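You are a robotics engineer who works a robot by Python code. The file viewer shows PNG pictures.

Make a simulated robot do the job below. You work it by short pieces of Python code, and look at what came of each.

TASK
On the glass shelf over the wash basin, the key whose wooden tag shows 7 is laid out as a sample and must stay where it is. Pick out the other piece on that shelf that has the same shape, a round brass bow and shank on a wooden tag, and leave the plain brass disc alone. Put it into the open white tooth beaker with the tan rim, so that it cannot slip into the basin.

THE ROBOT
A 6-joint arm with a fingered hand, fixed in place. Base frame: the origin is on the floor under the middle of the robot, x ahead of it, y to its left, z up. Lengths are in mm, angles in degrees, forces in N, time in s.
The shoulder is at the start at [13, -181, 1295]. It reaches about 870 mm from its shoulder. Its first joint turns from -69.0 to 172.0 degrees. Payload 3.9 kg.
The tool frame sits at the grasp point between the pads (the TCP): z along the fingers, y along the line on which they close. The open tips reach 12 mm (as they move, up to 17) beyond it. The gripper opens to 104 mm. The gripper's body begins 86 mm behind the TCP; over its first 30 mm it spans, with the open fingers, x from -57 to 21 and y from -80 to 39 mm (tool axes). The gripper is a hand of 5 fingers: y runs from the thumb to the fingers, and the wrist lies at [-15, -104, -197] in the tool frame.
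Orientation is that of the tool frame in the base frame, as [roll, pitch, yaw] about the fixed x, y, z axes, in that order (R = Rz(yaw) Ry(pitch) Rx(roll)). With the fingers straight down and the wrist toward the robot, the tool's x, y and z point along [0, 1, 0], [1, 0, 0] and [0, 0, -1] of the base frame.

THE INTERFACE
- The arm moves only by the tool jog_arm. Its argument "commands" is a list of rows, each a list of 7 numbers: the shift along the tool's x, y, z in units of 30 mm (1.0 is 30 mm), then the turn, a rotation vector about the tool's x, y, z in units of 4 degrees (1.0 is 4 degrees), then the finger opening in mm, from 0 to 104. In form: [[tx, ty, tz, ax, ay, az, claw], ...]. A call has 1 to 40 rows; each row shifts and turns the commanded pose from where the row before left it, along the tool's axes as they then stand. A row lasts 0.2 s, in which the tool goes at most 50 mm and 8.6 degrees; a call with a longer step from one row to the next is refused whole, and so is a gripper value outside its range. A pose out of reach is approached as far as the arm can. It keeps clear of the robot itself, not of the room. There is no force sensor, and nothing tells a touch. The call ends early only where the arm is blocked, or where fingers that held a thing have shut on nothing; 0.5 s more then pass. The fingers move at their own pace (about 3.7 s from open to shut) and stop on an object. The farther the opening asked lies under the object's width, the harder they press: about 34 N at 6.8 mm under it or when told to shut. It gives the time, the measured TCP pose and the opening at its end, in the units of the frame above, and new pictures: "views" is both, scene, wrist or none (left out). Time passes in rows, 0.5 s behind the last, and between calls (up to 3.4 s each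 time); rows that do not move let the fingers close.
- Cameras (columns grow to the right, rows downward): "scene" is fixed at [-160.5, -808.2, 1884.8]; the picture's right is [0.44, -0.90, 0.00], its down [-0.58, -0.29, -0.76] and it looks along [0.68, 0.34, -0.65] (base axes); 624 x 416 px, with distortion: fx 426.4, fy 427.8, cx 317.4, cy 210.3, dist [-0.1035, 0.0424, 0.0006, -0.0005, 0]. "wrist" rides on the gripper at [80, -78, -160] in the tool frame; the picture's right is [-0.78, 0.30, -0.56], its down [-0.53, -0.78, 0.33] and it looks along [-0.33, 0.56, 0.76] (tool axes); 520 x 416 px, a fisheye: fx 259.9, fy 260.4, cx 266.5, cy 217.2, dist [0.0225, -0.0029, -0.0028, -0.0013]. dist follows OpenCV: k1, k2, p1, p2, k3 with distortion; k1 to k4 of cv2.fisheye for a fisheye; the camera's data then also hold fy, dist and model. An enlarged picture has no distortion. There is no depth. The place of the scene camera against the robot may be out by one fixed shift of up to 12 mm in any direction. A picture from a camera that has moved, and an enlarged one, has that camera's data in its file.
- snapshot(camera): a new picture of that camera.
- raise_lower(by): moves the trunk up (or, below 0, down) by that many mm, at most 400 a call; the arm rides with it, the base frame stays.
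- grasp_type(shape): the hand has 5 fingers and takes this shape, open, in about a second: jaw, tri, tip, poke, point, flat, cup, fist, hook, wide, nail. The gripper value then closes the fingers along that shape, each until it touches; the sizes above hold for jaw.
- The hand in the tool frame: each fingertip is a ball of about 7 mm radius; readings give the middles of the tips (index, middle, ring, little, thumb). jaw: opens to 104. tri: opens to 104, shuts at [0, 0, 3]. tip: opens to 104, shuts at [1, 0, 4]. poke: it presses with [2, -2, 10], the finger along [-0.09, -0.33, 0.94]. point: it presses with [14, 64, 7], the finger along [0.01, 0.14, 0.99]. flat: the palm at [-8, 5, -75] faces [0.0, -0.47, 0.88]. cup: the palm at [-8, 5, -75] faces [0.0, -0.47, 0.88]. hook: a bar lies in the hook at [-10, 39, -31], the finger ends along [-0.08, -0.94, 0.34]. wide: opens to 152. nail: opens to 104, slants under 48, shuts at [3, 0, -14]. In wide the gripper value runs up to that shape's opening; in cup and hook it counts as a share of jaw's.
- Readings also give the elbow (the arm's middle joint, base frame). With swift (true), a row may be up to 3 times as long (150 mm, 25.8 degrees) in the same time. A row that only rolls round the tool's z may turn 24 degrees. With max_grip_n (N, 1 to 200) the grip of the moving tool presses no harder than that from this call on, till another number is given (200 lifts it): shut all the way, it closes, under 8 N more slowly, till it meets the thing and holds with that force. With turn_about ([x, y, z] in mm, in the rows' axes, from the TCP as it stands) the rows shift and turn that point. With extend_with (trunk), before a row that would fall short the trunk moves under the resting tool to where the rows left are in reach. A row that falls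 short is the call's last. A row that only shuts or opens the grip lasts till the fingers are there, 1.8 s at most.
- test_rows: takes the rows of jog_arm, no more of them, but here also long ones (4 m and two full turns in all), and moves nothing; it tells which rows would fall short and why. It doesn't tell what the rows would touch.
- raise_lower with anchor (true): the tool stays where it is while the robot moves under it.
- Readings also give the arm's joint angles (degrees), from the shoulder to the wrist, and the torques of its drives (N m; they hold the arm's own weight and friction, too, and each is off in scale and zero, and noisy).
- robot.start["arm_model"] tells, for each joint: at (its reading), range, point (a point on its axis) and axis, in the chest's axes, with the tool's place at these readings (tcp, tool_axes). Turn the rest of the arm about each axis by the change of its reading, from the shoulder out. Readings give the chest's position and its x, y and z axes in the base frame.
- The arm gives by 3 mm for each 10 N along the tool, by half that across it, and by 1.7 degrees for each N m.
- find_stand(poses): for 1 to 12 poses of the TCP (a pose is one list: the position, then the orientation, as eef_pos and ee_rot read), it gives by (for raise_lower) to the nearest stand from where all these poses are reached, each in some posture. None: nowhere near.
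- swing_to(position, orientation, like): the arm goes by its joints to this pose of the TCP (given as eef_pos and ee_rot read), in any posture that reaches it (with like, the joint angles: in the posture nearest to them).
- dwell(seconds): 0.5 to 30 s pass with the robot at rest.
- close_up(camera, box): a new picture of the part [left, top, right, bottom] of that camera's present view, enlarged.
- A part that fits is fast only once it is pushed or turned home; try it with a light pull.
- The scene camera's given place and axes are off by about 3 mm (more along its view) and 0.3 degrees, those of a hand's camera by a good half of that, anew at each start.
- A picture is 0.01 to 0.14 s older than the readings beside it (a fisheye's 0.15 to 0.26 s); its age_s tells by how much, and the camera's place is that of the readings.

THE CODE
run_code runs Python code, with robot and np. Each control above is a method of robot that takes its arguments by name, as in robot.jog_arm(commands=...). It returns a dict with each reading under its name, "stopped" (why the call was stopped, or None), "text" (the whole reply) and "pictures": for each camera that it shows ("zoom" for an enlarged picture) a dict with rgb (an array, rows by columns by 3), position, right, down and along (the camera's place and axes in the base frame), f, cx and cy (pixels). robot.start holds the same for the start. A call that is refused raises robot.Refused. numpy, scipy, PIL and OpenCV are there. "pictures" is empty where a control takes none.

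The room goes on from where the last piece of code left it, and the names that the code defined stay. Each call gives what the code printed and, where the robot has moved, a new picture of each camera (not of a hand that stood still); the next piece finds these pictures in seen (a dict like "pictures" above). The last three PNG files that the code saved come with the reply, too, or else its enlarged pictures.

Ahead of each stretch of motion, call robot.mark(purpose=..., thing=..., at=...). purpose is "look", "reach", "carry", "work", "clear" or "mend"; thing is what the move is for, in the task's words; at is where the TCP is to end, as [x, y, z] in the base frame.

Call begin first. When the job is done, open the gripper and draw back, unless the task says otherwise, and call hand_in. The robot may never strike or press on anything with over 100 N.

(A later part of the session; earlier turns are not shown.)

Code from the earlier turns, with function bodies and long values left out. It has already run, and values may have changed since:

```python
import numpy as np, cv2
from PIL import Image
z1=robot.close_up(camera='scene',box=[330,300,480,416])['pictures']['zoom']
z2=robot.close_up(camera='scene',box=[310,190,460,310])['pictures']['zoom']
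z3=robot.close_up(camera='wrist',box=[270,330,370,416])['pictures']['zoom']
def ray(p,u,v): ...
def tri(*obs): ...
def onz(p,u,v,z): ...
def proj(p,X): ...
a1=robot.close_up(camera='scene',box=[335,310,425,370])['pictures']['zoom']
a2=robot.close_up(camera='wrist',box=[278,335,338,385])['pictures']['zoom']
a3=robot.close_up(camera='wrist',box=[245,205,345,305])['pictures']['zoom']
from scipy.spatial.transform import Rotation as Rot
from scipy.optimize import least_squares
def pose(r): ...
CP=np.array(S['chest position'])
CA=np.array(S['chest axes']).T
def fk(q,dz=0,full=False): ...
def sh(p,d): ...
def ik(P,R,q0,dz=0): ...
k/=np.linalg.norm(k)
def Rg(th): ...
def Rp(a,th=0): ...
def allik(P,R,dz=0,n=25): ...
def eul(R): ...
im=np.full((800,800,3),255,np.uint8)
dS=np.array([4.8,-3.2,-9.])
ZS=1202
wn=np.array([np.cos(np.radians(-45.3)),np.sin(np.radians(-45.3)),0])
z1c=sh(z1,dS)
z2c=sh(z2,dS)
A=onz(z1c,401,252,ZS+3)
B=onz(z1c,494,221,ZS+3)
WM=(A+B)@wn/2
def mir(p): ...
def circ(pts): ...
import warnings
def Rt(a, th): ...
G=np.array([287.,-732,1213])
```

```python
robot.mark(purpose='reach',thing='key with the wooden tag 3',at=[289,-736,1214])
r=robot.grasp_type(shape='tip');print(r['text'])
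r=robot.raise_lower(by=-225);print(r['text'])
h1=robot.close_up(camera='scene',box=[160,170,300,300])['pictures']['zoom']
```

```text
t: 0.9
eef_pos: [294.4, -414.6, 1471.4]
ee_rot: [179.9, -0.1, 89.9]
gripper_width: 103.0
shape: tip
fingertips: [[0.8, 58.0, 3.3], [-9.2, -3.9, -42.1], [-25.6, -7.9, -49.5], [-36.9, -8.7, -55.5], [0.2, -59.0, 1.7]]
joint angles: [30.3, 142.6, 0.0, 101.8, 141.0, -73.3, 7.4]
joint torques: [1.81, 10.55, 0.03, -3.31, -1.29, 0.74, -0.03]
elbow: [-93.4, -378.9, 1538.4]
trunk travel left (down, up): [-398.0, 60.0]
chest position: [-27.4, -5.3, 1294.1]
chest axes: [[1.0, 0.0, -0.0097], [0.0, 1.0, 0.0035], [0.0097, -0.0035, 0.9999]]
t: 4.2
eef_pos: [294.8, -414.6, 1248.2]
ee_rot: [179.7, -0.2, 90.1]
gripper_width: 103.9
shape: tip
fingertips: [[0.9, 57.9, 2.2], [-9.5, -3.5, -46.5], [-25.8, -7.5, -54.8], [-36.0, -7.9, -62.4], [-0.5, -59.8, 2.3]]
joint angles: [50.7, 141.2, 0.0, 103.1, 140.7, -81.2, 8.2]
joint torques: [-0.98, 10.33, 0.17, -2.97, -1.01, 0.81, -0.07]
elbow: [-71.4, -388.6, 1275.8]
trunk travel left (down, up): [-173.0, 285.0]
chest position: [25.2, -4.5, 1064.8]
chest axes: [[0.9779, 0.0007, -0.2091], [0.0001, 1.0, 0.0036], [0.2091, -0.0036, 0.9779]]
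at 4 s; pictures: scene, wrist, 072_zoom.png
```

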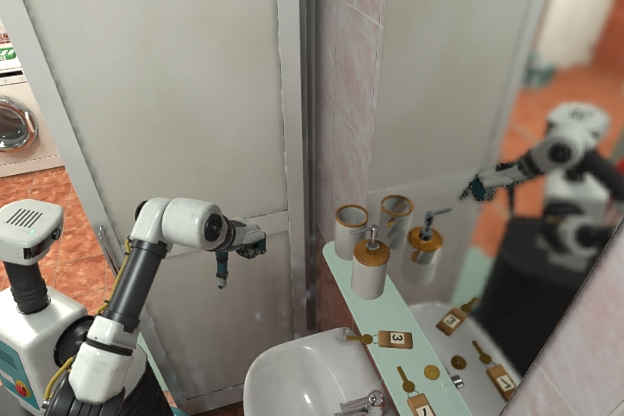

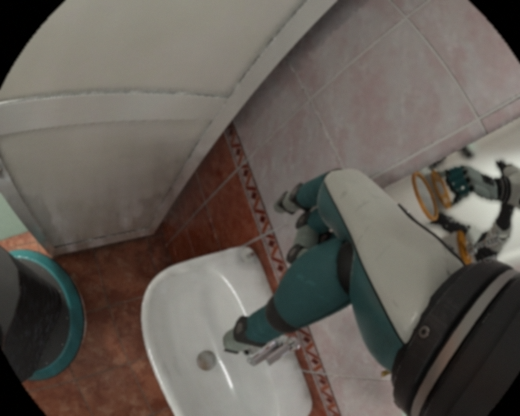

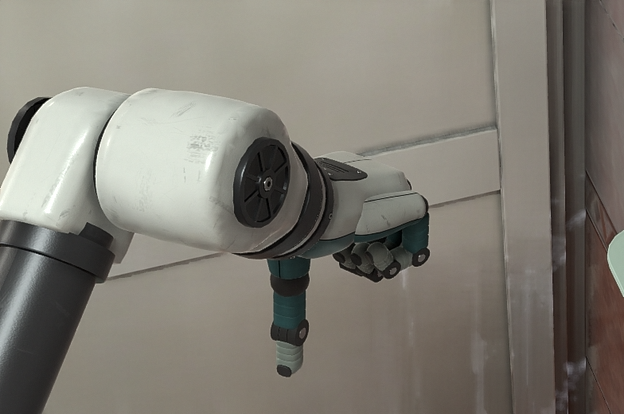

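```python
cur=r
def setchest(r):
    global CP,CA
    CP=np.array(r['chest position']);CA=np.array(r['chest axes']).T
setchest(cur);print(fk(cur['joint angles'])[0],cur['eef_pos'])
G=np.array([288.,-736,1214])
for th in (30,35,40,42,45,48,50):
    q,e=ik(G,Rg(th),[30,110,0,60,104,-85,-59]);q2,e2=ik(G+[-8,20,40],Rg(th),q);q3,e3=ik(G+[-20,50,120],Rg(th),q2)
    print(th,q.round(0),round(e,1),q2.round(0),round(e2,1),q3.round(0),round(e3,1))
for th in (30,35,40):
  for a in (0,-10,-20):
    for z in (1320,1375):
        q,e=ik(np.array([471.,-586,z]),Rt(a,th),[20,135,0,90,80,-60,140]);print('t',th,a,z,q.round(0),round(e,1))
```

```text
[ 295.66316348 -409.71588383 1250.03739121] [294.8, -414.6, 1248.2]
30 [ 37. 120.   0.  54. 118. -85. -65.] 0.0 [ 32. 127.   0.  49. 126. -87. -67.] 0.0 [ 11. 139.   0.  18. 145. -99. -77.] 7.7
35 [ 49. 115.   0.  65. 106. -85. -61.] 0.0 [ 42. 123.   0.  61. 116. -84. -62.] 0.0 [ 23. 138.   0.  37. 137. -90. -72.] 0.0
40 [ 60. 107.   0.  73.  93. -89. -59.] 0.0 [ 51. 118.   0.  70. 106. -84. -59.] 0.0 [ 34. 135.   0.  52. 128. -84. -67.] 0.0
42 [ 66. 104.   0.  75.  87. -91. -59.] 0.0 [ 55. 116.   0.  73. 102. -84. -58.] 0.0 [ 37. 134.   0.  57. 125. -82. -66.] 0.0
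45 [ 76.  96.   0.  79.  76. -97. -60.] 0.0 [ 60. 112.   0.  77.  95. -86. -57.] 0.0 [ 42. 132.   0.  63. 120. -80. -64.] 0.0
48 [  90.   85.    0.   80.   61. -107.  -66.] 3.8 [ 66. 108.   0.  81.  89. -89. -57.] 0.0 [ 46. 130.   0.  68. 115. -78. -62.] 0.0
50 [  90.   85.    0.   80.   60. -106.  -67.] 9.1 [ 71. 104.   0.  83.  84. -91. -58.] 0.0 [ 49. 129.   0.  71. 112. -77. -61.] 0.0
t 30 0 1320 [ 34. 126.   0.  97.  79. -62. 123.] 0.0
t 30 0 1375 [ 27. 138.   0.  85.  95. -56. 115.] 0.0
t 30 -10 1320 [ 30. 131.   0.  99.  75. -67. 135.] 0.0
t 30 -10 1375 [ 25. 141.   0.  88.  88. -61. 128.] 0.0
t 30 -20 1320 [ 25. 136.   0.  99.  74. -72. 145.] 0.0
t 30 -20 1375 [ 20. 145.   0.  87.  86. -67. 138.] 0.0
t 35 0 1320 [ 31. 132.   0.  93.  86. -62. 118.] 0.0
t 35 0 1375 [ 23. 142.   0.  80. 102. -58. 108.] 0.0
t 35 -10 1320 [ 27. 135.   0.  95.  83. -67. 130.] 0.0
t 35 -10 1375 [ 21. 145.   0.  82.  96. -63. 121.] 0.0
t 35 -20 1320 [ 22. 140.   0.  95.  82. -72. 140.] 0.0
t 35 -20 1375 [ 18. 147.   0.  83.  92. -69. 131.] 4.7
t 40 0 1320 [ 27. 136.   0.  89.  94. -62. 112.] 0.0
t 40 0 1375 [ 19. 145.   0.  74. 109. -61. 101.] 0.0
t 40 -10 1320 [ 23. 139.   0.  90.  90. -67. 124.] 0.0
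t 40 -10 1375 [ 18. 147.   0.  77. 102. -65. 114.] 3.2
t 40 -20 1320 [ 19. 143.   0.  90.  89. -72. 133.] 0.0
t 40 -20 1375 [ 17. 147.   0.  81.  94. -70. 126.] 17.4
at 4 s; pictures: none, as the robot has not moved
```

```python
def rows_from(P,R,poses,claws):
    rows=[]
    for (p,Rn),c in zip(poses,claws):
        t=R.T@(p-P)/30;a=np.degrees(Rot.from_matrix(R.T@Rn).as_rotvec())/4
        rows.append([*map(float,t),*map(float,a),float(c)]);P,R=p,Rn
    return rows
def ease(n):
    u=np.arange(1,n+1)/n;return .25*u+.75*(3*u**2-2*u**3)
def bez(ps,u):
    ps=[np.array(p,float) for p in ps]
    while len(ps)>1: ps=[(1-u)*a+u*b for a,b in zip(ps,ps[1:])]
    return ps[0]
def slerp(Ra,Rb,u): return Ra@Rot.from_rotvec(u*Rot.from_matrix(Ra.T@Rb).as_rotvec()).as_matrix()
P,R=pose(cur)
PG=G+k*14+[0,0,34]
us=ease(13)
poses=[(bez([P,[270,-600,1254],PG],u),slerp(R,Rg(40),min(1,u*1.1))) for u in us]
q=cur['joint angles']
for p,Rn in poses:
    q,e=ik(p,Rn,q);kn=p+Rn@[10,55,-40];it=p+Rn@[1,50,3]
    print(p.round(0),q.round(0),round(e,1),'disp gap',round(min(np.hypot(*(x[:2]-[390,-659])) for x in(kn,it))-45))
rows=rows_from(P,R,poses,[max(50,104-7*(i+1)) for i in range(len(us))])
t=robot.test_rows(commands=rows);print(t['text'])
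```

```text
[ 293. -426. 1249.] [ 52. 138.   0. 102. 137. -83.   7.] 0.0 disp gap 194
[ 291. -446. 1249.] [ 53. 136.   0. 101. 134. -85.   4.] 0.0 disp gap 176
[ 288. -472. 1250.] [ 54. 133.   0.  99. 130. -87.  -0.] 0.0 disp gap 153
[ 285. -502. 1250.] [ 55. 130.   0.  97. 125. -89.  -6.] 0.0 disp gap 127
[ 282. -535. 1251.] [ 56. 127.   0.  94. 120. -90. -12.] 0.0 disp gap 99
[ 280. -568. 1251.] [ 57. 124.   0.  91. 115. -91. -19.] 0.0 disp gap 72
[ 279. -601. 1251.] [ 57. 121.   0.  88. 111. -92. -27.] 0.0 disp gap 48
[ 278. -631. 1251.] [ 58. 119.   0.  85. 107. -91. -35.] 0.0 disp gap 30
[ 279. -659. 1250.] [ 58. 117.   0.  82. 104. -90. -42.] 0.0 disp gap 20
[ 280. -682. 1250.] [ 58. 116.   0.  79. 102. -88. -49.] 0.0 disp gap 18
[ 281. -701. 1249.] [ 57. 115.   0.  76. 101. -87. -55.] 0.0 disp gap 22
[ 282. -715. 1248.] [ 53. 116.   0.  72. 104. -85. -58.] 0.0 disp gap 24
[ 283. -723. 1248.] [ 51. 117.   0.  69. 105. -83. -60.] 0.0 disp gap 24
every row is in reach
fingertips at the last pose, as now bent (base frame): [[337.0, -700.0, 1247.0], [271.0, -700.0, 1291.0], [271.0, -708.0, 1307.0], [272.0, -712.0, 1320.0], [228.0, -744.0, 1248.0]]
at 4 s; pictures: scene, wrist
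```

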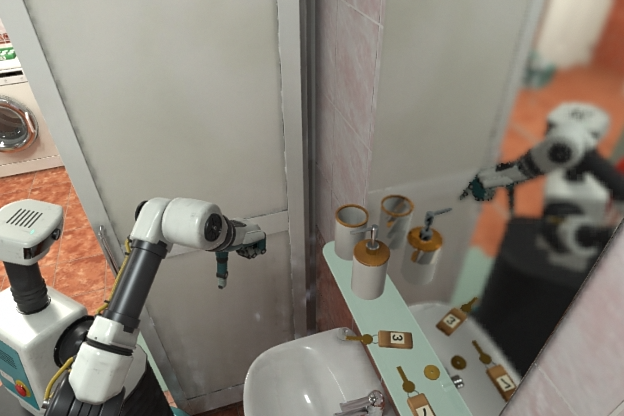

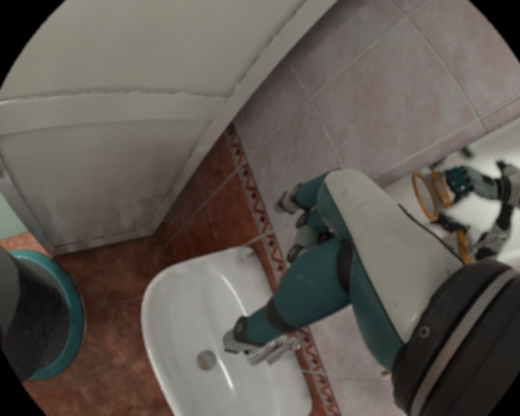

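```python
us=ease(14)
poses=[(bez([P,[255,-650,1254],PG],u),slerp(R,Rg(40),min(1,u*1.1))) for u in us]
rows=rows_from(P,R,poses,[max(50,104-7*(i+1)) for i in range(len(us))])
print(np.linalg.norm(np.array(rows)[:,:3],axis=1).max()*30,np.linalg.norm(np.array(rows)[:,3:6],axis=1).max()*4)
t=robot.test_rows(commands=rows);assert 'every row is in reach' in t['text']
robot.mark(purpose='reach',thing='key with the wooden tag 3',at=PG.tolist())
cur=robot.jog_arm(commands=rows);print(cur['text']);print(PG,eul(Rg(40)))
c1=robot.close_up(camera='scene',box=[325,280,435,375])['pictures']['zoom']
c2=robot.close_up(camera='wrist',box=[210,190,370,340])['pictures']['zoom']
```

```text
34.03827540427875 4.864188553639842
t: 8.1
eef_pos: [283.5, -718.6, 1248.8]
ee_rot: [-179.6, 40.1, 111.6]
gripper_width: 48.8
shape: tip
fingertips: [[-0.3, 31.7, 4.0], [-9.5, -3.5, -46.5], [-25.8, -7.5, -54.8], [-36.0, -7.9, -62.4], [-0.4, -33.4, 3.4]]
joint angles: [51.0, 118.2, 0.0, 70.7, 105.6, -83.5, -58.6]
joint torques: [0.06, 16.31, 0.13, -0.01, -0.65, 0.92, 0.0]
elbow: [-10.5, -473.1, 1197.4]
joints allow a turn about the tool's z of: [20.0, -30.0]
trunk travel left (down, up): [-173.0, 285.0]
chest position: [25.7, -4.6, 1063.4]
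chest axes: [[0.9778, 0.0009, -0.2097], [0.0, 1.0, 0.0044], [0.2097, -0.0044, 0.9778]]
[ 282.87306655 -722.97254616 1248.        ] [180.          40.         111.48203833]
at 8 s; pictures: scene, wrist, 078_zoom.png, 079_zoom.png
```

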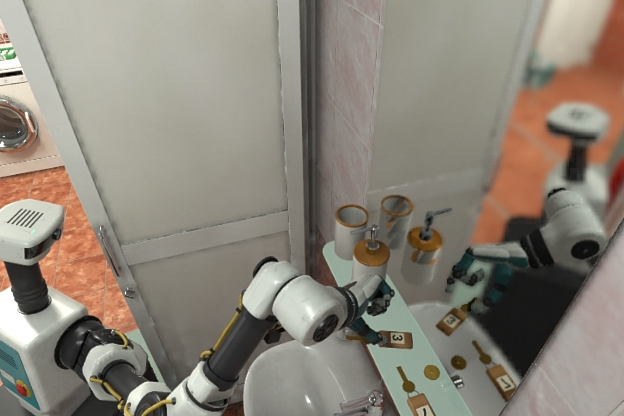

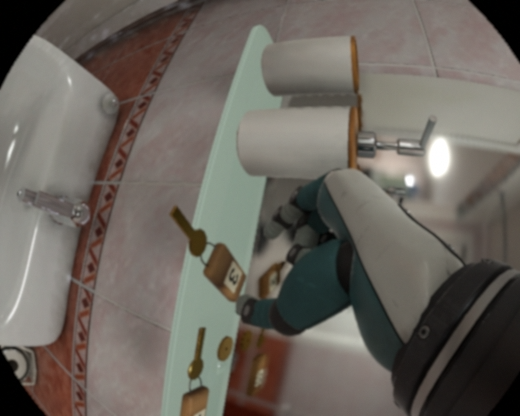

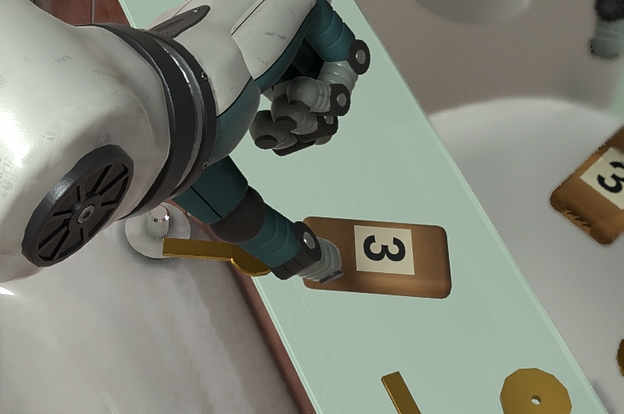

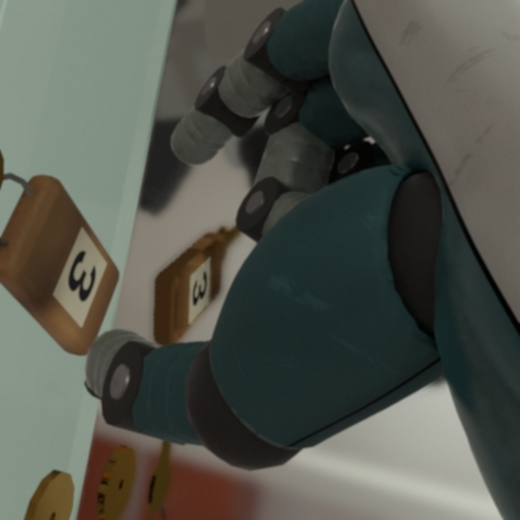

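```python
rr=robot.close_up(camera='wrist',box=[160,195,270,310]);c3=rr['pictures']['zoom'];print(rr['text'])
c4=robot.close_up(camera='wrist',box=[190,230,265,310])['pictures']['zoom']
c5=robot.close_up(camera='wrist',box=[230,20,380,185])['pictures']['zoom']
print(c3['position'])
```

```text
4.14 times; it has an f, cx and cy of its own
[ 152.2 -594.8 1319.3]
at 8 s; pictures: 081_zoom.png, 082_zoom.png, 083_zoom.png
```

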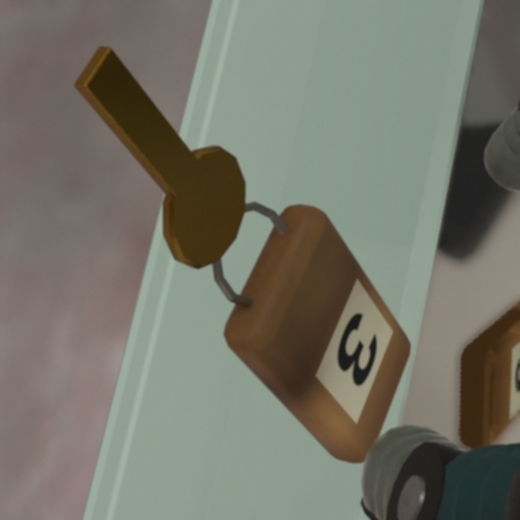

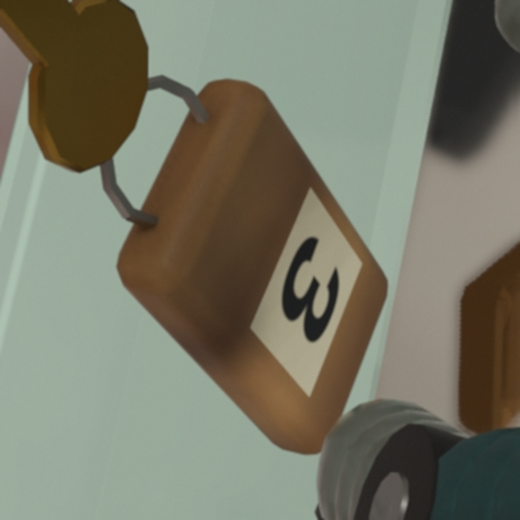

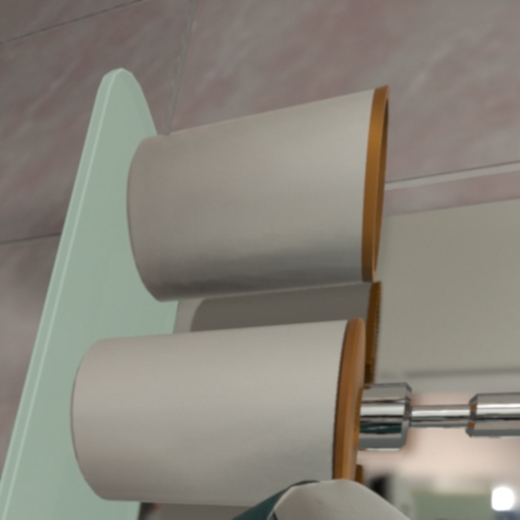

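```python
a1c=sh(a1,dS)
Ls=[(379,154),(468,160),(474,232),(383,225)];Lw=[(306,181),(370,174),(379,267),(314,277)];Lc=[(311,187),(362,263),(309,397),(251,327)]
for s,w1,w2 in zip(Ls,Lw,Lc): print(tri((a2,*w1),(c4,*w2)),tri((a1c,*s),(c4,*w2)))
print('tip',tri((a2,49,255),(c3,98,66)),tri((a1c,80,186),(c3,98,66)))
print('bow',tri((a2,168,240),(c3,209,208)),tri((a1c,225,196),(c3,209,208)))
print('ring',tri((a2,231,200),(c4,203,119)),tri((a2,234,269),(c4,155,221)))
print('rim',tri((z2c,196,87),(c5,381,188)))
P,R=pose(cur);tips=np.array(cur['fingertips'])@R.T+P;print(tips.round(1))
def over(p,pts,fn,rad=7,sc=2):
    im=cv2.resize(p['rgb'].copy(),None,fx=sc,fy=sc,interpolation=cv2.INTER_CUBIC)
    for t,uv in zip(pts,proj(p,pts)):
        rr=rad*p['f']/((t-p['position'])@p['along'])
        cv2.circle(im,tuple(int(round(sc*c+.5)) for c in uv),max(2,int(sc*rr)),(255,0,0),1)
    Image.fromarray(im).save(fn)
over(sh(c1,dS),tips,'o1.png');over(c2,tips[[0,4]],'o2.png')
```

```text
(array([ 303. , -739.6, 1211.6]), [1.4, 1.4]) (array([ 298.9, -735.4, 1212.8]), [1.0, 1.0])
(array([ 312.1, -762.5, 1211.6]), [1.5, 1.5]) (array([ 307.7, -757.6, 1212.8]), [1.0, 1.0])
(array([ 291.7, -771.6, 1210.9]), [1.5, 1.5]) (array([ 287.3, -765.7, 1212.7]), [1.0, 1.0])
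(array([ 282.5, -748.2, 1211.3]), [1.4, 1.4]) (array([ 278.7, -743.5, 1212.7]), [1.0, 1.0])
tip (array([ 262.4, -666.8, 1203. ]), [2.0, 2.0]) (array([ 259.9, -664.6, 1202.9]), [0.8, 0.8])
bow (array([ 277. , -704.2, 1202.1]), [1.8, 1.8]) (array([ 274.4, -701.2, 1202.6]), [0.7, 0.7])
ring (array([ 291.8, -720.2, 1204.9]), [1.8, 1.8]) (array([ 277. , -725.7, 1205. ]), [1.6, 1.6])
rim (array([ 465.5, -582.6, 1305.3]), [2.2, 2.2])
[[ 314.  -709.7 1245.8]
 [ 272.2 -698.7 1290.5]
 [ 271.1 -706.7 1307.4]
 [ 271.9 -709.5 1319.8]
 [ 253.3 -733.1 1246.6]]
at 8 s; pictures: o1.png, o2.png
```

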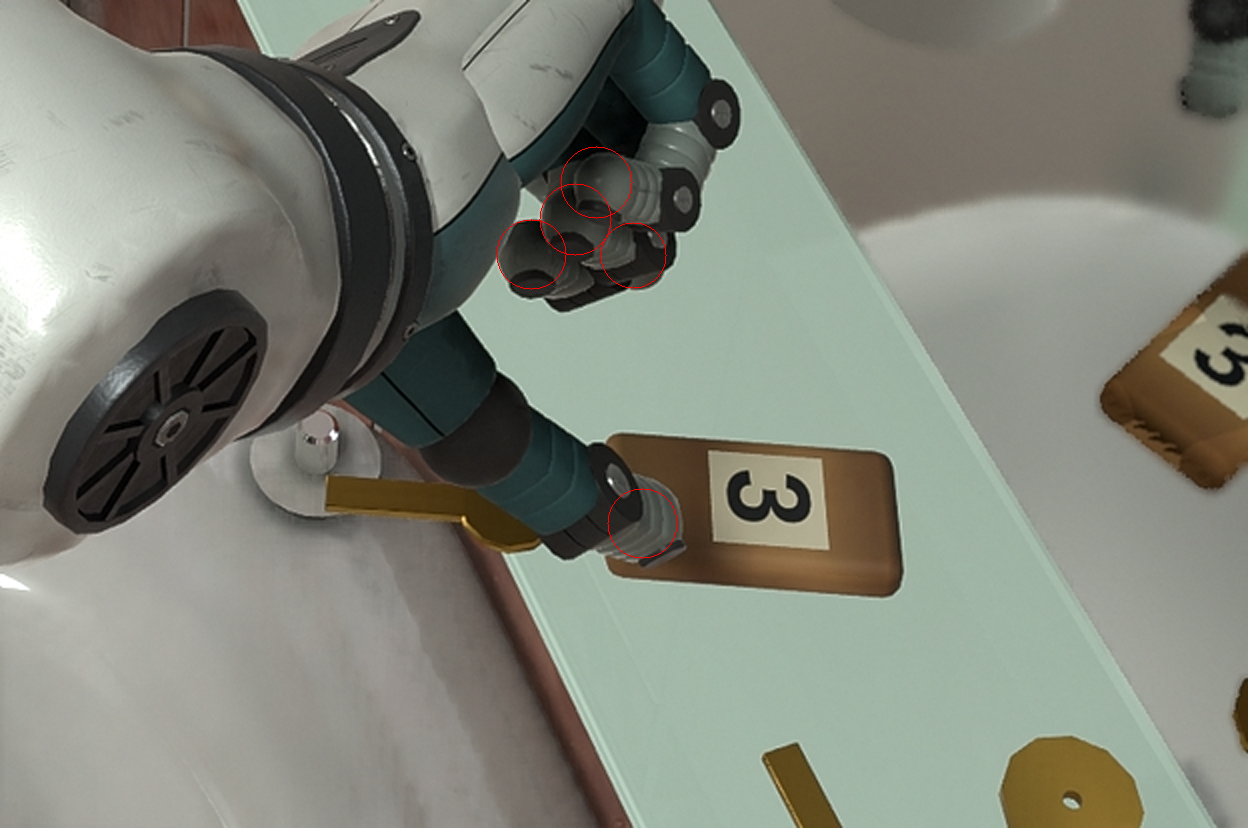

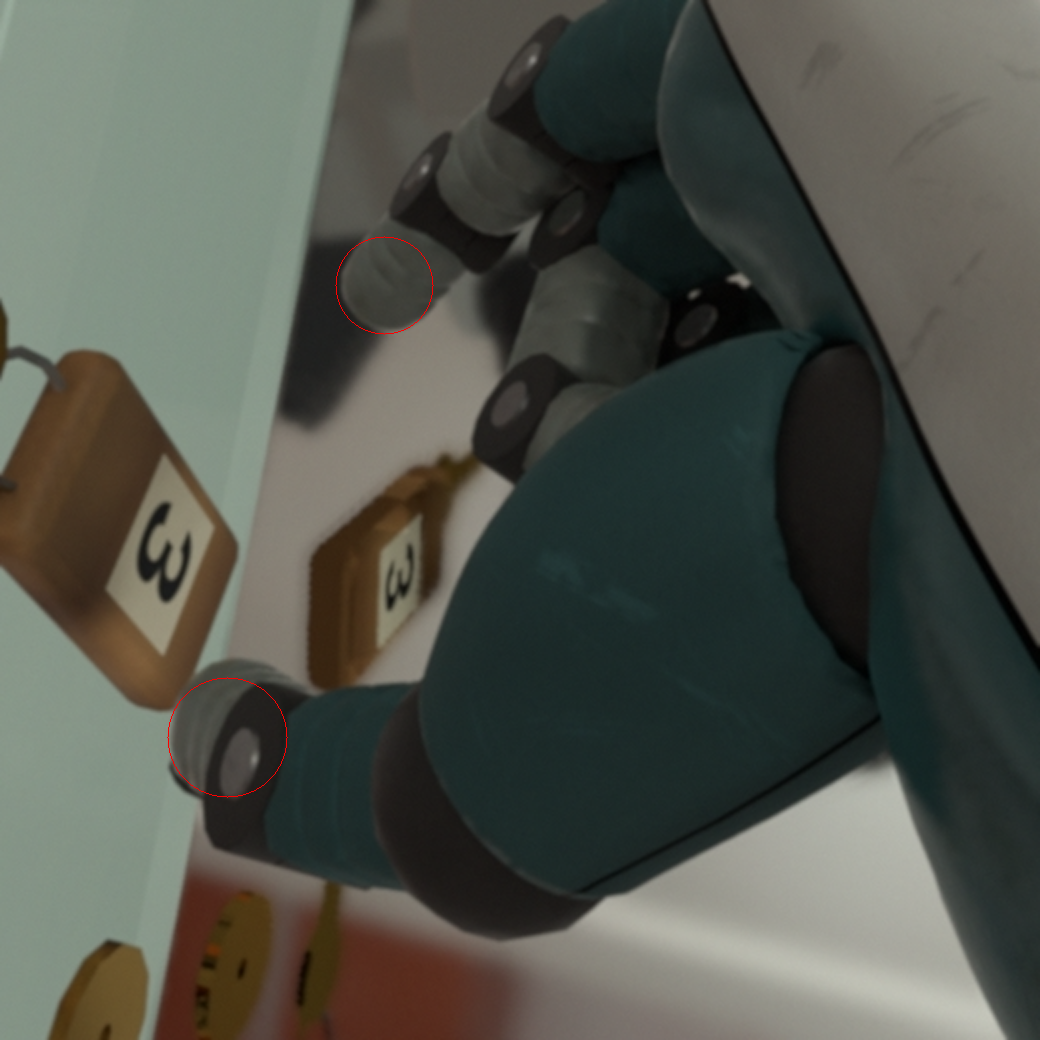

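```python
setchest(cur);print(fk(cur['joint angles'])[0])
LC=np.array([294,-751.5,0]);pin=LC+k*21+[0,0,1207.8]
G=pin-Rg(40)@[-0.3,-0.8,4];print(G)
P,R=pose(cur)
poses=[(bez([P,G+[0,0,18],G],u),slerp(R,Rg(40),u)) for u in ease(6)]
rows=rows_from(P,R,poses,[50]*6)
robot.mark(purpose='reach',thing='key with the wooden tag 3',at=G.tolist())
cur=robot.jog_arm(commands=rows);print(cur['text'])
c1=robot.close_up(camera='scene',box=[335,300,435,380])['pictures']['zoom']
c2=robot.close_up(camera='wrist',box=[200,205,320,330])['pictures']['zoom']
```

```text
[ 284.42961778 -713.98382989 1252.14228743]
[ 286.02828613 -729.05946403 1210.67134149]
t: 9.7
eef_pos: [286.8, -730.6, 1211.9]
ee_rot: [-179.9, 40.1, 111.4]
gripper_width: 49.5
shape: tip
fingertips: [[-0.3, 31.7, 4.0], [-9.5, -3.5, -46.5], [-25.8, -7.5, -54.8], [-36.0, -7.9, -62.4], [-0.4, -33.4, 3.4]]
joint angles: [64.4, 105.5, 0.0, 76.3, 89.9, -91.5, -56.8]
joint torques: [0.45, 13.07, 0.0, 0.75, -0.26, 0.56, 0.04]
elbow: [12.7, -502.9, 1136.2]
joints allow a turn about the tool's z of: [0.0, -40.0]
trunk travel left (down, up): [-173.0, 285.0]
chest position: [25.7, -4.6, 1063.4]
chest axes: [[0.9778, 0.0009, -0.2097], [0.0, 1.0, 0.0044], [0.2097, -0.0043, 0.9778]]
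at 10 s; pictures: scene, wrist, 085_zoom.png, 086_zoom.png
```

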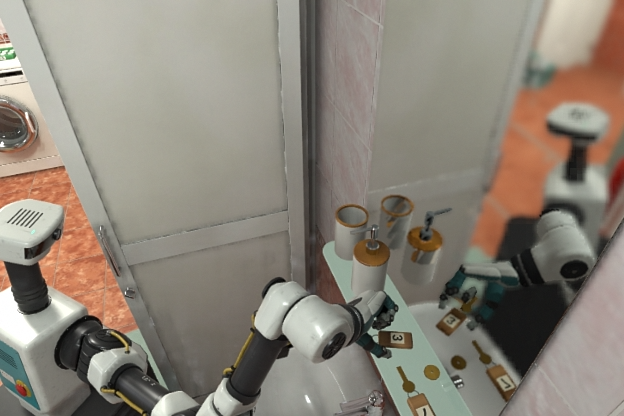

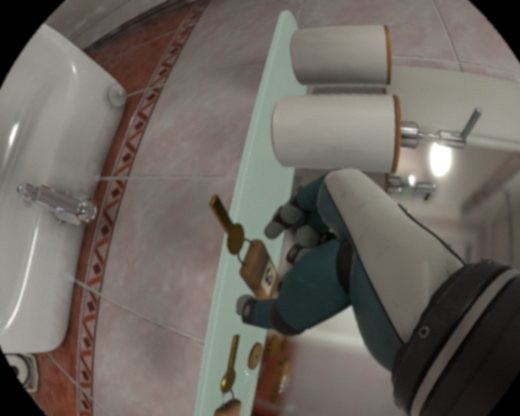

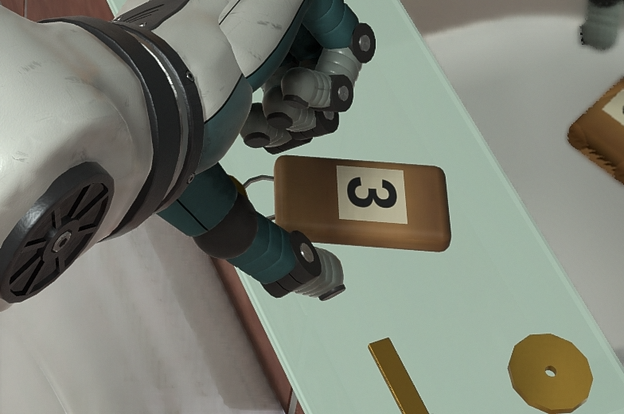

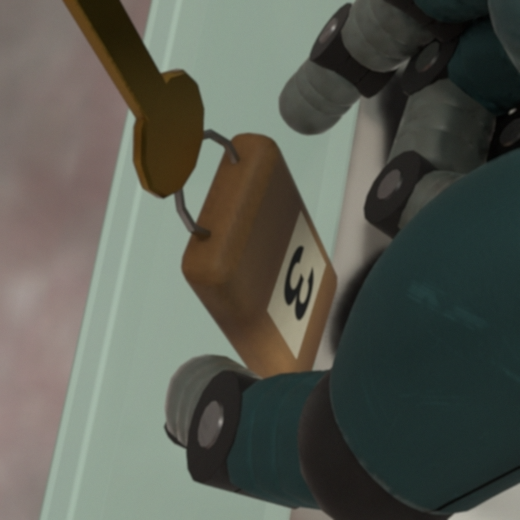

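```python
P,R=pose(cur);tips=np.array(cur['fingertips'])@R.T+P;print(tips[[0,4]].round(1))
Lc2=[(302,211),(326,266),(297,360),(268,305)]
Ls2=[(336,165),(403,170),(407,224),(338,219)]
X=[]
for s,w2,w1 in zip(Ls2,Lc2,Lc):
    x=tri((sh(c1,dS),*s),(c2,*w2));X.append(x[0]);print(x,tri((c4,*w1),(c2,*w2)))
C=np.mean(X,0);yy=np.cross([0,0,-1],k)
for t in tips[[0,4]]: print(((t-C)@k).round(1),((t-C)@yy).round(1),(t-C)[2].round(1))
over(sh(c1,dS),tips,'o1.png')
```

```text
[[ 317.3 -721.7 1209. ]
 [ 256.6 -745.1 1209.6]]
(array([ 298.9, -735.4, 1212.2]), [0.4, 0.4]) (array([ 304.2, -739.5, 1210.1]), [0.1, 0.1])
(array([ 307.6, -757.8, 1212.2]), [0.4, 0.4]) (array([ 313.5, -762.8, 1209.9]), [0.2, 0.2])
(array([ 287.1, -765.6, 1212.2]), [0.4, 0.4]) (array([ 292. , -770.7, 1210. ]), [0.2, 0.2])
(array([ 279. , -742.9, 1211.6]), [0.8, 0.8]) (array([ 284. , -748. , 1209.5]), [0.4, 0.4])
17.9 33.0 -3.1
18.4 -32.1 -2.4
at 10 s; pictures: o1.png
```

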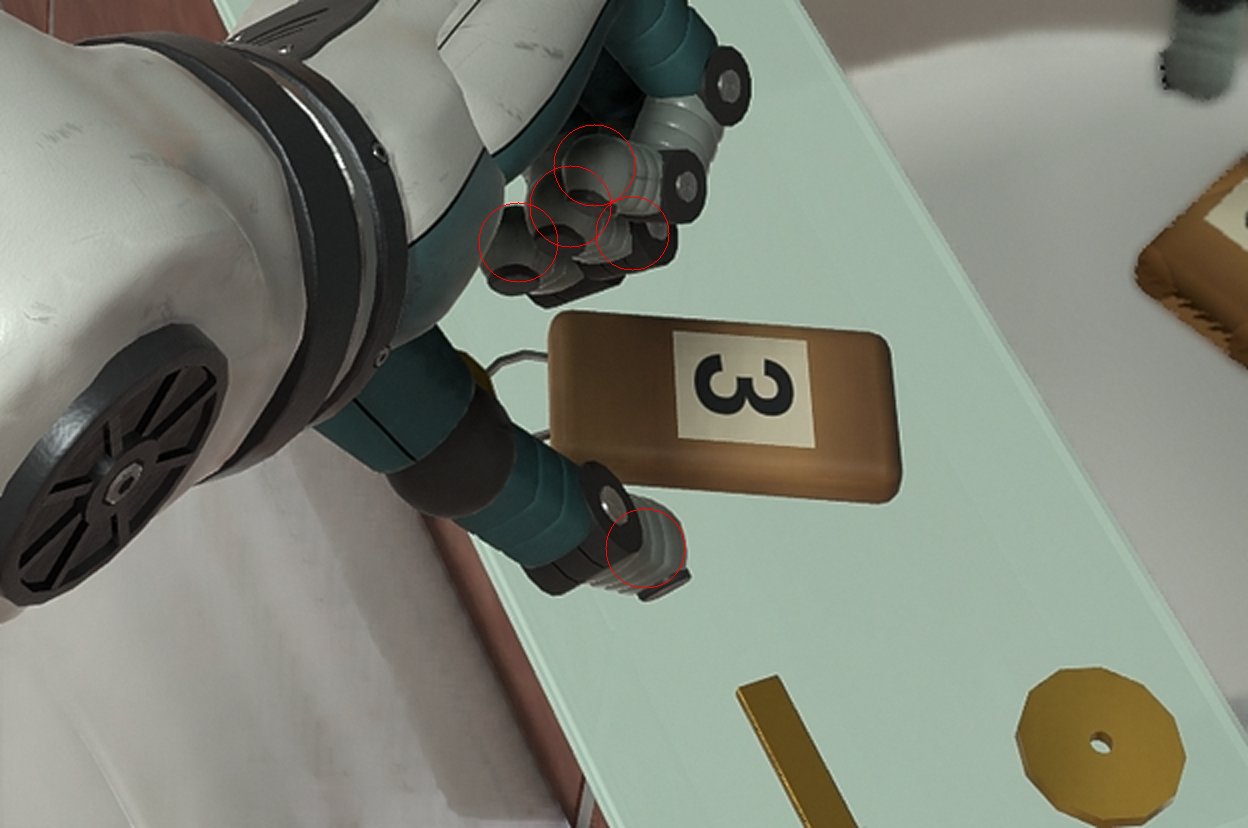

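```python
G2=P+k*2+[0,0,-1.8]
rows=rows_from(P,R,[(G2,R),(G2,R),(G2,R)],[44,38,0])
robot.mark(purpose='reach',thing='key with the wooden tag 3',at=G2.tolist())
cur=robot.jog_arm(commands=rows,max_grip_n=14);print(cur['text'])
c1=robot.close_up(camera='scene',box=[335,300,435,380])['pictures']['zoom']
c2=robot.close_up(camera='wrist',box=[190,190,320,330])['pictures']['zoom']
```

```text
t: 11.0
eef_pos: [285.4, -727.5, 1210.9]
ee_rot: [179.7, 40.3, 111.2]
gripper_width: 31.1
shape: tip
fingertips: [[0.0, 20.6, 3.3], [-9.3, -3.9, -55.7], [-25.4, -7.4, -64.2], [-35.7, -6.8, -68.8], [-1.1, -20.2, 1.6]]
joint angles: [67.2, 103.5, 0.0, 77.4, 87.5, -93.4, -56.4]
joint torques: [-1.18, 10.1, 0.03, 0.32, -0.15, -0.8, 0.08]
elbow: [15.8, -501.6, 1127.6]
joints allow a turn about the tool's z of: [0.0, -50.0]
trunk travel left (down, up): [-173.0, 285.0]
chest position: [26.8, -3.5, 1065.0]
chest axes: [[0.9778, 0.0007, -0.2095], [0.0, 1.0, 0.0033], [0.2095, -0.0033, 0.9778]]
at 11 s; pictures: scene, wrist, 089_zoom.png, 090_zoom.png
```

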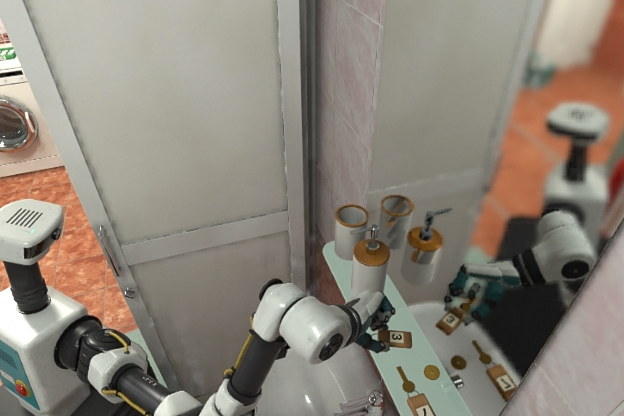

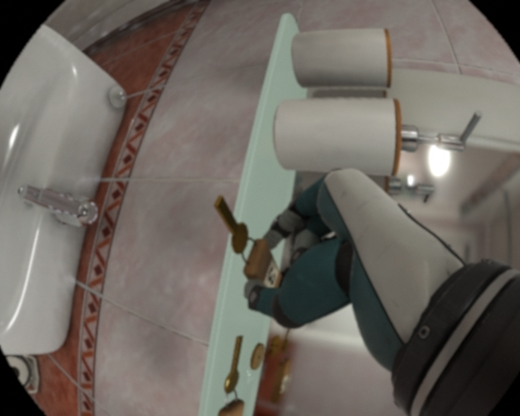

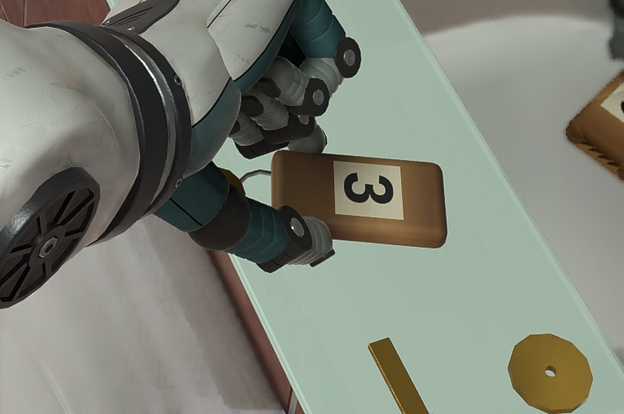

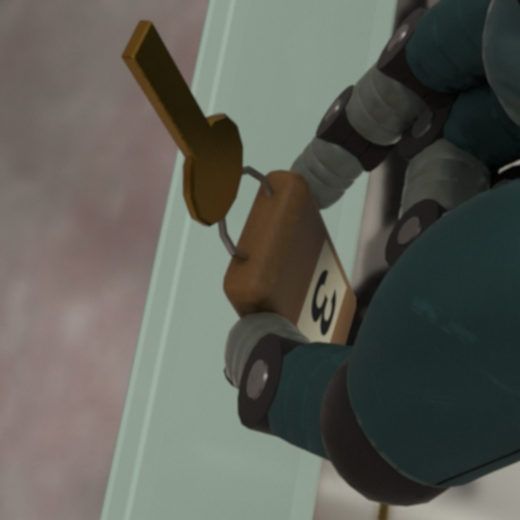

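```python
P,R=pose(cur);Pg,Rgr=P,R
L1=P+[0,0,24]
rows=rows_from(P,R,[(bez([P,L1],u),R) for u in ease(4)],[0]*4)
robot.mark(purpose='carry',thing='key with the wooden tag 3',at=L1.tolist())
cur=robot.jog_arm(commands=rows);print(cur['text'])
c1=robot.close_up(camera='scene',box=[335,290,435,370])['pictures']['zoom']
c2=robot.close_up(camera='wrist',box=[190,190,320,330])['pictures']['zoom']
```

```text
t: 12.3
eef_pos: [286.0, -730.5, 1232.1]
ee_rot: [-179.9, 40.0, 111.5]
gripper_width: 30.0
shape: tip
fingertips: [[0.8, 22.1, 4.0], [-8.7, -2.7, -58.8], [-25.1, -3.4, -66.4], [-36.9, -4.8, -71.0], [-0.3, -20.7, 3.3]]
joint angles: [54.2, 114.1, 0.0, 71.5, 100.9, -84.9, -58.7]
joint torques: [1.28, 16.25, 0.02, 0.84, -0.73, 0.92, 0.06]
elbow: [-0.8, -485.8, 1175.3]
joints allow a turn about the tool's z of: [20.0, -30.0]
trunk travel left (down, up): [-173.0, 285.0]
chest position: [26.4, -4.4, 1063.8]
chest axes: [[0.9777, 0.001, -0.2099], [0.0, 1.0, 0.0047], [0.2099, -0.0046, 0.9777]]
at 12 s; pictures: scene, wrist, 093_zoom.png, 094_zoom.png
```

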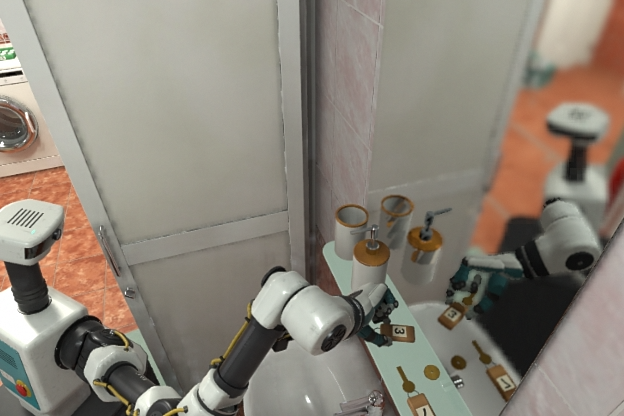

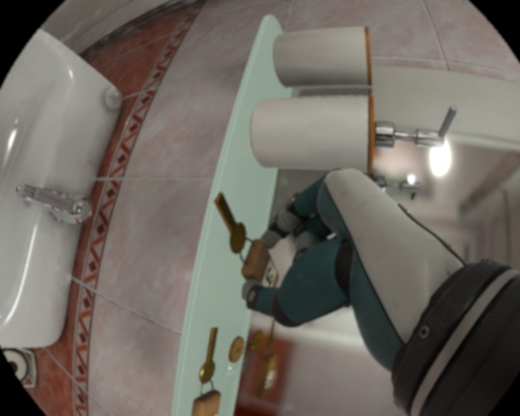

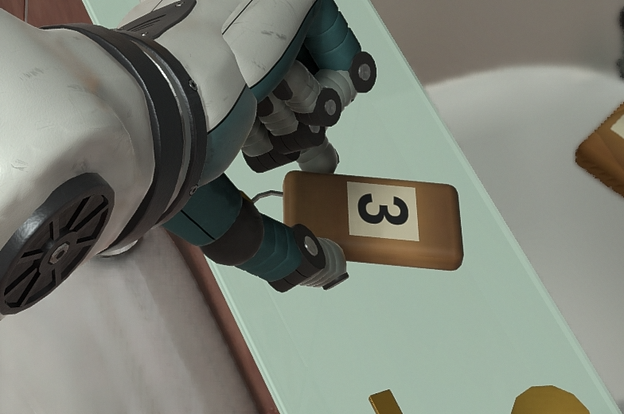

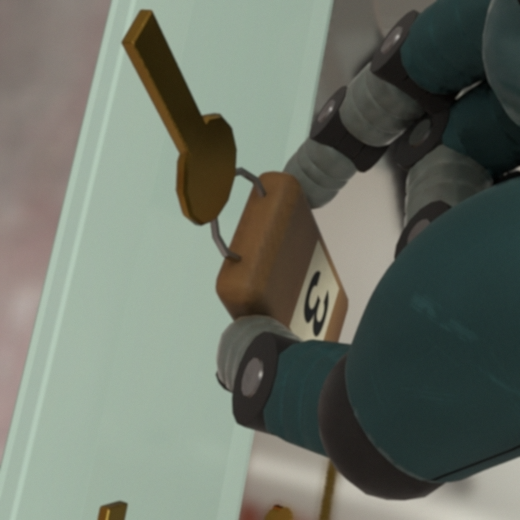

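```python
setchest(cur);P,R=pose(cur)
kt=R.T@k;pc=np.array([0.3,0.7,3.6]);print(kt)
SP=[((x,28,-80),13) for x in(-46,-28,-10,10)]+[((8,42,-35),9),((4,33,-12),8),((1,22,4),7),((-10,27,-28),9),((-9,2,-35),8),((-28,27,-34),9),((-45,27,-43),9),((0,-21,3),9),((0,-32,-15),11),((0,-45,-45),13),((0,-50,-75),16),((-35,-5,-100),22),((0,-5,-100),22),((-15,-55,-135),44),((-15,-104,-197),65),((80,-78,-160),30)]
SP+=[(tuple(pc+kt*s+[0,yy_,0]),6) for s in(-42,-20) for yy_ in(-11,11)]+[(tuple(pc+kt*s),6) for s in(35,55,72)]
SC=np.array([s[0] for s in SP],float);SR=np.array([s[1] for s in SP])
BK=np.array([467.,-583]);DP=np.array([388.,-657])
def cyl(X,c,r,z0,z1):
    a=np.hypot(*(X[:,:2]-c).T)-r;b=np.maximum(X[:,2]-z1,z0-X[:,2])
    return np.where((a>0)&(b>0),np.hypot(a,b),np.maximum(a,b))
def seg(X,a,b,r):
    a=np.array(a,float);b=np.array(b,float);t=np.clip((X-a)@(b-a)/((b-a)@(b-a)),0,1)
    return np.linalg.norm(X-a-t[:,None]*(b-a),axis=1)-r
def gaps(p,Rn):
    X=SC@Rn.T+p
    sf=np.maximum(X[:,2]-1200,683-X@wn)
    d=dict(disp=cyl(X,DP,36,1200,1305),pump=np.minimum(cyl(X,DP,13,1300,1372),seg(X,[388,-657,1364],[354,-625,1366],5)),bk=cyl(X,BK,35,1200,1303),mir=795-X@wn,shelf=sf)
    return {a:int((b-SR).min()) for a,b in d.items()}
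off=P-fk(cur['joint angles'])[0]
for a in (0,-5,-10,-15,-20):
    for th,z in((32,1370),(40,1370),(40,1322)):
        Rn=Rt(a,th);p=np.array([*BK,z])-Rn@pc
        print(a,th,z,gaps(p,Rn),[np.round(x) for x in ik(p-off,Rn,[20,135,0,90,80,-60,140])])
```

```text
[ 0.76604441 -0.00080839 -0.64278715]
0 32 1370 {'disp': 44, 'pump': 6, 'bk': 19, 'mir': 29, 'shelf': 122} [array([ 28., 140.,   0.,  86.,  97., -58., 114.]), np.float64(0.0)]
0 40 1370 {'disp': 52, 'pump': 14, 'bk': 19, 'mir': 27, 'shelf': 122} [array([ 21., 146.,   0.,  77., 108., -62., 103.]), np.float64(0.0)]
0 40 1322 {'disp': 9, 'pump': 15, 'bk': -28, 'mir': 27, 'shelf': 74} [array([ 28., 138.,   0.,  90.,  95., -63., 112.]), np.float64(0.0)]
-5 32 1370 {'disp': 45, 'pump': 11, 'bk': 19, 'mir': 30, 'shelf': 122} [array([ 27., 142.,   0.,  87.,  94., -60., 120.]), np.float64(0.0)]
-5 40 1370 {'disp': 54, 'pump': 18, 'bk': 19, 'mir': 30, 'shelf': 122} [array([ 20., 147.,   0.,  78., 105., -64., 109.]), np.float64(0.0)]
-5 40 1322 {'disp': 13, 'pump': 19, 'bk': -28, 'mir': 30, 'shelf': 74} [array([ 26., 139.,   0.,  91.,  93., -65., 118.]), np.float64(0.0)]
-10 32 1370 {'disp': 47, 'pump': 17, 'bk': 19, 'mir': 32, 'shelf': 122} [array([ 25., 143.,   0.,  88.,  91., -63., 126.]), np.float64(0.0)]
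-10 40 1370 {'disp': 55, 'pump': 23, 'bk': 19, 'mir': 32, 'shelf': 122} [array([ 20., 147.,   0.,  80., 101., -66., 116.]), np.float64(6.0)]
-10 40 1322 {'disp': 18, 'pump': 23, 'bk': -28, 'mir': 32, 'shelf': 74} [array([ 24., 141.,   0.,  91.,  92., -68., 124.]), np.float64(0.0)]
-15 32 1370 {'disp': 50, 'pump': 25, 'bk': 19, 'mir': 33, 'shelf': 122} [array([ 23., 145.,   0.,  88.,  90., -66., 131.]), np.float64(0.0)]
-15 40 1370 {'disp': 58, 'pump': 30, 'bk': 19, 'mir': 33, 'shelf': 122} [array([ 20., 147.,   0.,  83.,  97., -68., 122.]), np.float64(13.0)]
-15 40 1322 {'disp': 23, 'pump': 28, 'bk': -28, 'mir': 33, 'shelf': 74} [array([ 22., 143.,   0.,  91.,  91., -70., 129.]), np.float64(0.0)]
-20 32 1370 {'disp': 53, 'pump': 33, 'bk': 19, 'mir': 35, 'shelf': 122} [array([ 21., 147.,   0.,  88.,  89., -69., 136.]), np.float64(0.0)]
-20 40 1370 {'disp': 60, 'pump': 37, 'bk': 19, 'mir': 35, 'shelf': 122} [array([ 20., 147.,   0.,  84.,  94., -71., 127.]), np.float64(21.0)]
-20 40 1322 {'disp': 29, 'pump': 35, 'bk': -28, 'mir': 35, 'shelf': 74} [array([ 20., 145.,   0.,  90.,  91., -73., 133.]), np.float64(0.0)]
at 12 s; pictures: none, as the robot has not moved
```

```python
robot.mark(purpose='carry',thing='key with the wooden tag 3',at=(P+[0,0,100]).tolist())
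cur=robot.raise_lower(by=100);print(cur['text'])
setchest(cur);P,R=pose(cur);off=P-fk(cur['joint angles'])[0]
for a in (-10,-15,-20):
    for th,z in((35,1370),(40,1370),(40,1322)):
        Rn=Rt(a,th);p=np.array([*BK,z])-Rn@pc
        print(a,th,z,gaps(p,Rn),[np.round(x) for x in ik(p-off,Rn,[20,135,0,90,80,-60,140])])
c1=robot.close_up(camera='scene',box=[335,230,455,330])['pictures']['zoom']
c2=robot.close_up(camera='wrist',box=[190,190,320,330])['pictures']['zoom']
```

```text
t: 14.0
eef_pos: [284.3, -730.7, 1332.9]
ee_rot: [-179.9, 39.8, 111.6]
gripper_width: 30.0
shape: tip
fingertips: [[0.8, 22.1, 4.0], [-8.7, -2.7, -58.8], [-25.1, -3.4, -66.4], [-36.9, -4.8, -71.0], [-0.3, -20.7, 3.3]]
joint angles: [42.0, 114.4, 0.0, 71.5, 102.7, -80.1, -57.5]
joint torques: [1.51, 17.81, 0.18, 0.23, -0.69, 0.96, 0.0]
elbow: [-24.6, -481.7, 1293.8]
trunk travel left (down, up): [-273.0, 185.0]
chest position: [-5.4, -5.1, 1166.9]
chest axes: [[0.9959, 0.0005, -0.091], [-0.0001, 1.0, 0.005], [0.091, -0.005, 0.9958]]
-10 35 1370 {'disp': 50, 'pump': 19, 'bk': 19, 'mir': 32, 'shelf': 122} [array([ 18., 130.,   0., 102.,  73., -68., 139.]), np.float64(0.0)]
-10 40 1370 {'disp': 55, 'pump': 23, 'bk': 19, 'mir': 32, 'shelf': 122} [array([ 15., 134.,   0.,  98.,  81., -67., 133.]), np.float64(0.0)]
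-10 40 1322 {'disp': 18, 'pump': 23, 'bk': -28, 'mir': 32, 'shelf': 74} [array([ 18., 125.,   0., 106.,  70., -73., 138.]), np.float64(0.0)]
-15 35 1370 {'disp': 53, 'pump': 26, 'bk': 19, 'mir': 33, 'shelf': 122} [array([ 16., 133.,   0., 102.,  74., -70., 144.]), np.float64(0.0)]
-15 40 1370 {'disp': 58, 'pump': 30, 'bk': 19, 'mir': 33, 'shelf': 122} [array([ 13., 137.,   0.,  98.,  81., -70., 138.]), np.float64(0.0)]
-15 40 1322 {'disp': 23, 'pump': 28, 'bk': -28, 'mir': 33, 'shelf': 74} [array([ 15., 128.,   0., 106.,  71., -74., 144.]), np.float64(0.0)]
-20 35 1370 {'disp': 56, 'pump': 34, 'bk': 19, 'mir': 35, 'shelf': 122} [array([ 13., 136.,   0., 102.,  75., -72., 149.]), np.float64(0.0)]
-20 40 1370 {'disp': 60, 'pump': 37, 'bk': 19, 'mir': 35, 'shelf': 122} [array([ 10., 140.,   0.,  97.,  82., -72., 143.]), np.float64(0.0)]
-20 40 1322 {'disp': 29, 'pump': 35, 'bk': -28, 'mir': 35, 'shelf': 74} [array([ 12., 132.,   0., 105.,  73., -76., 149.]), np.float64(0.0)]
at 14 s; pictures: scene, wrist, 097_zoom.png, 098_zoom.png
```

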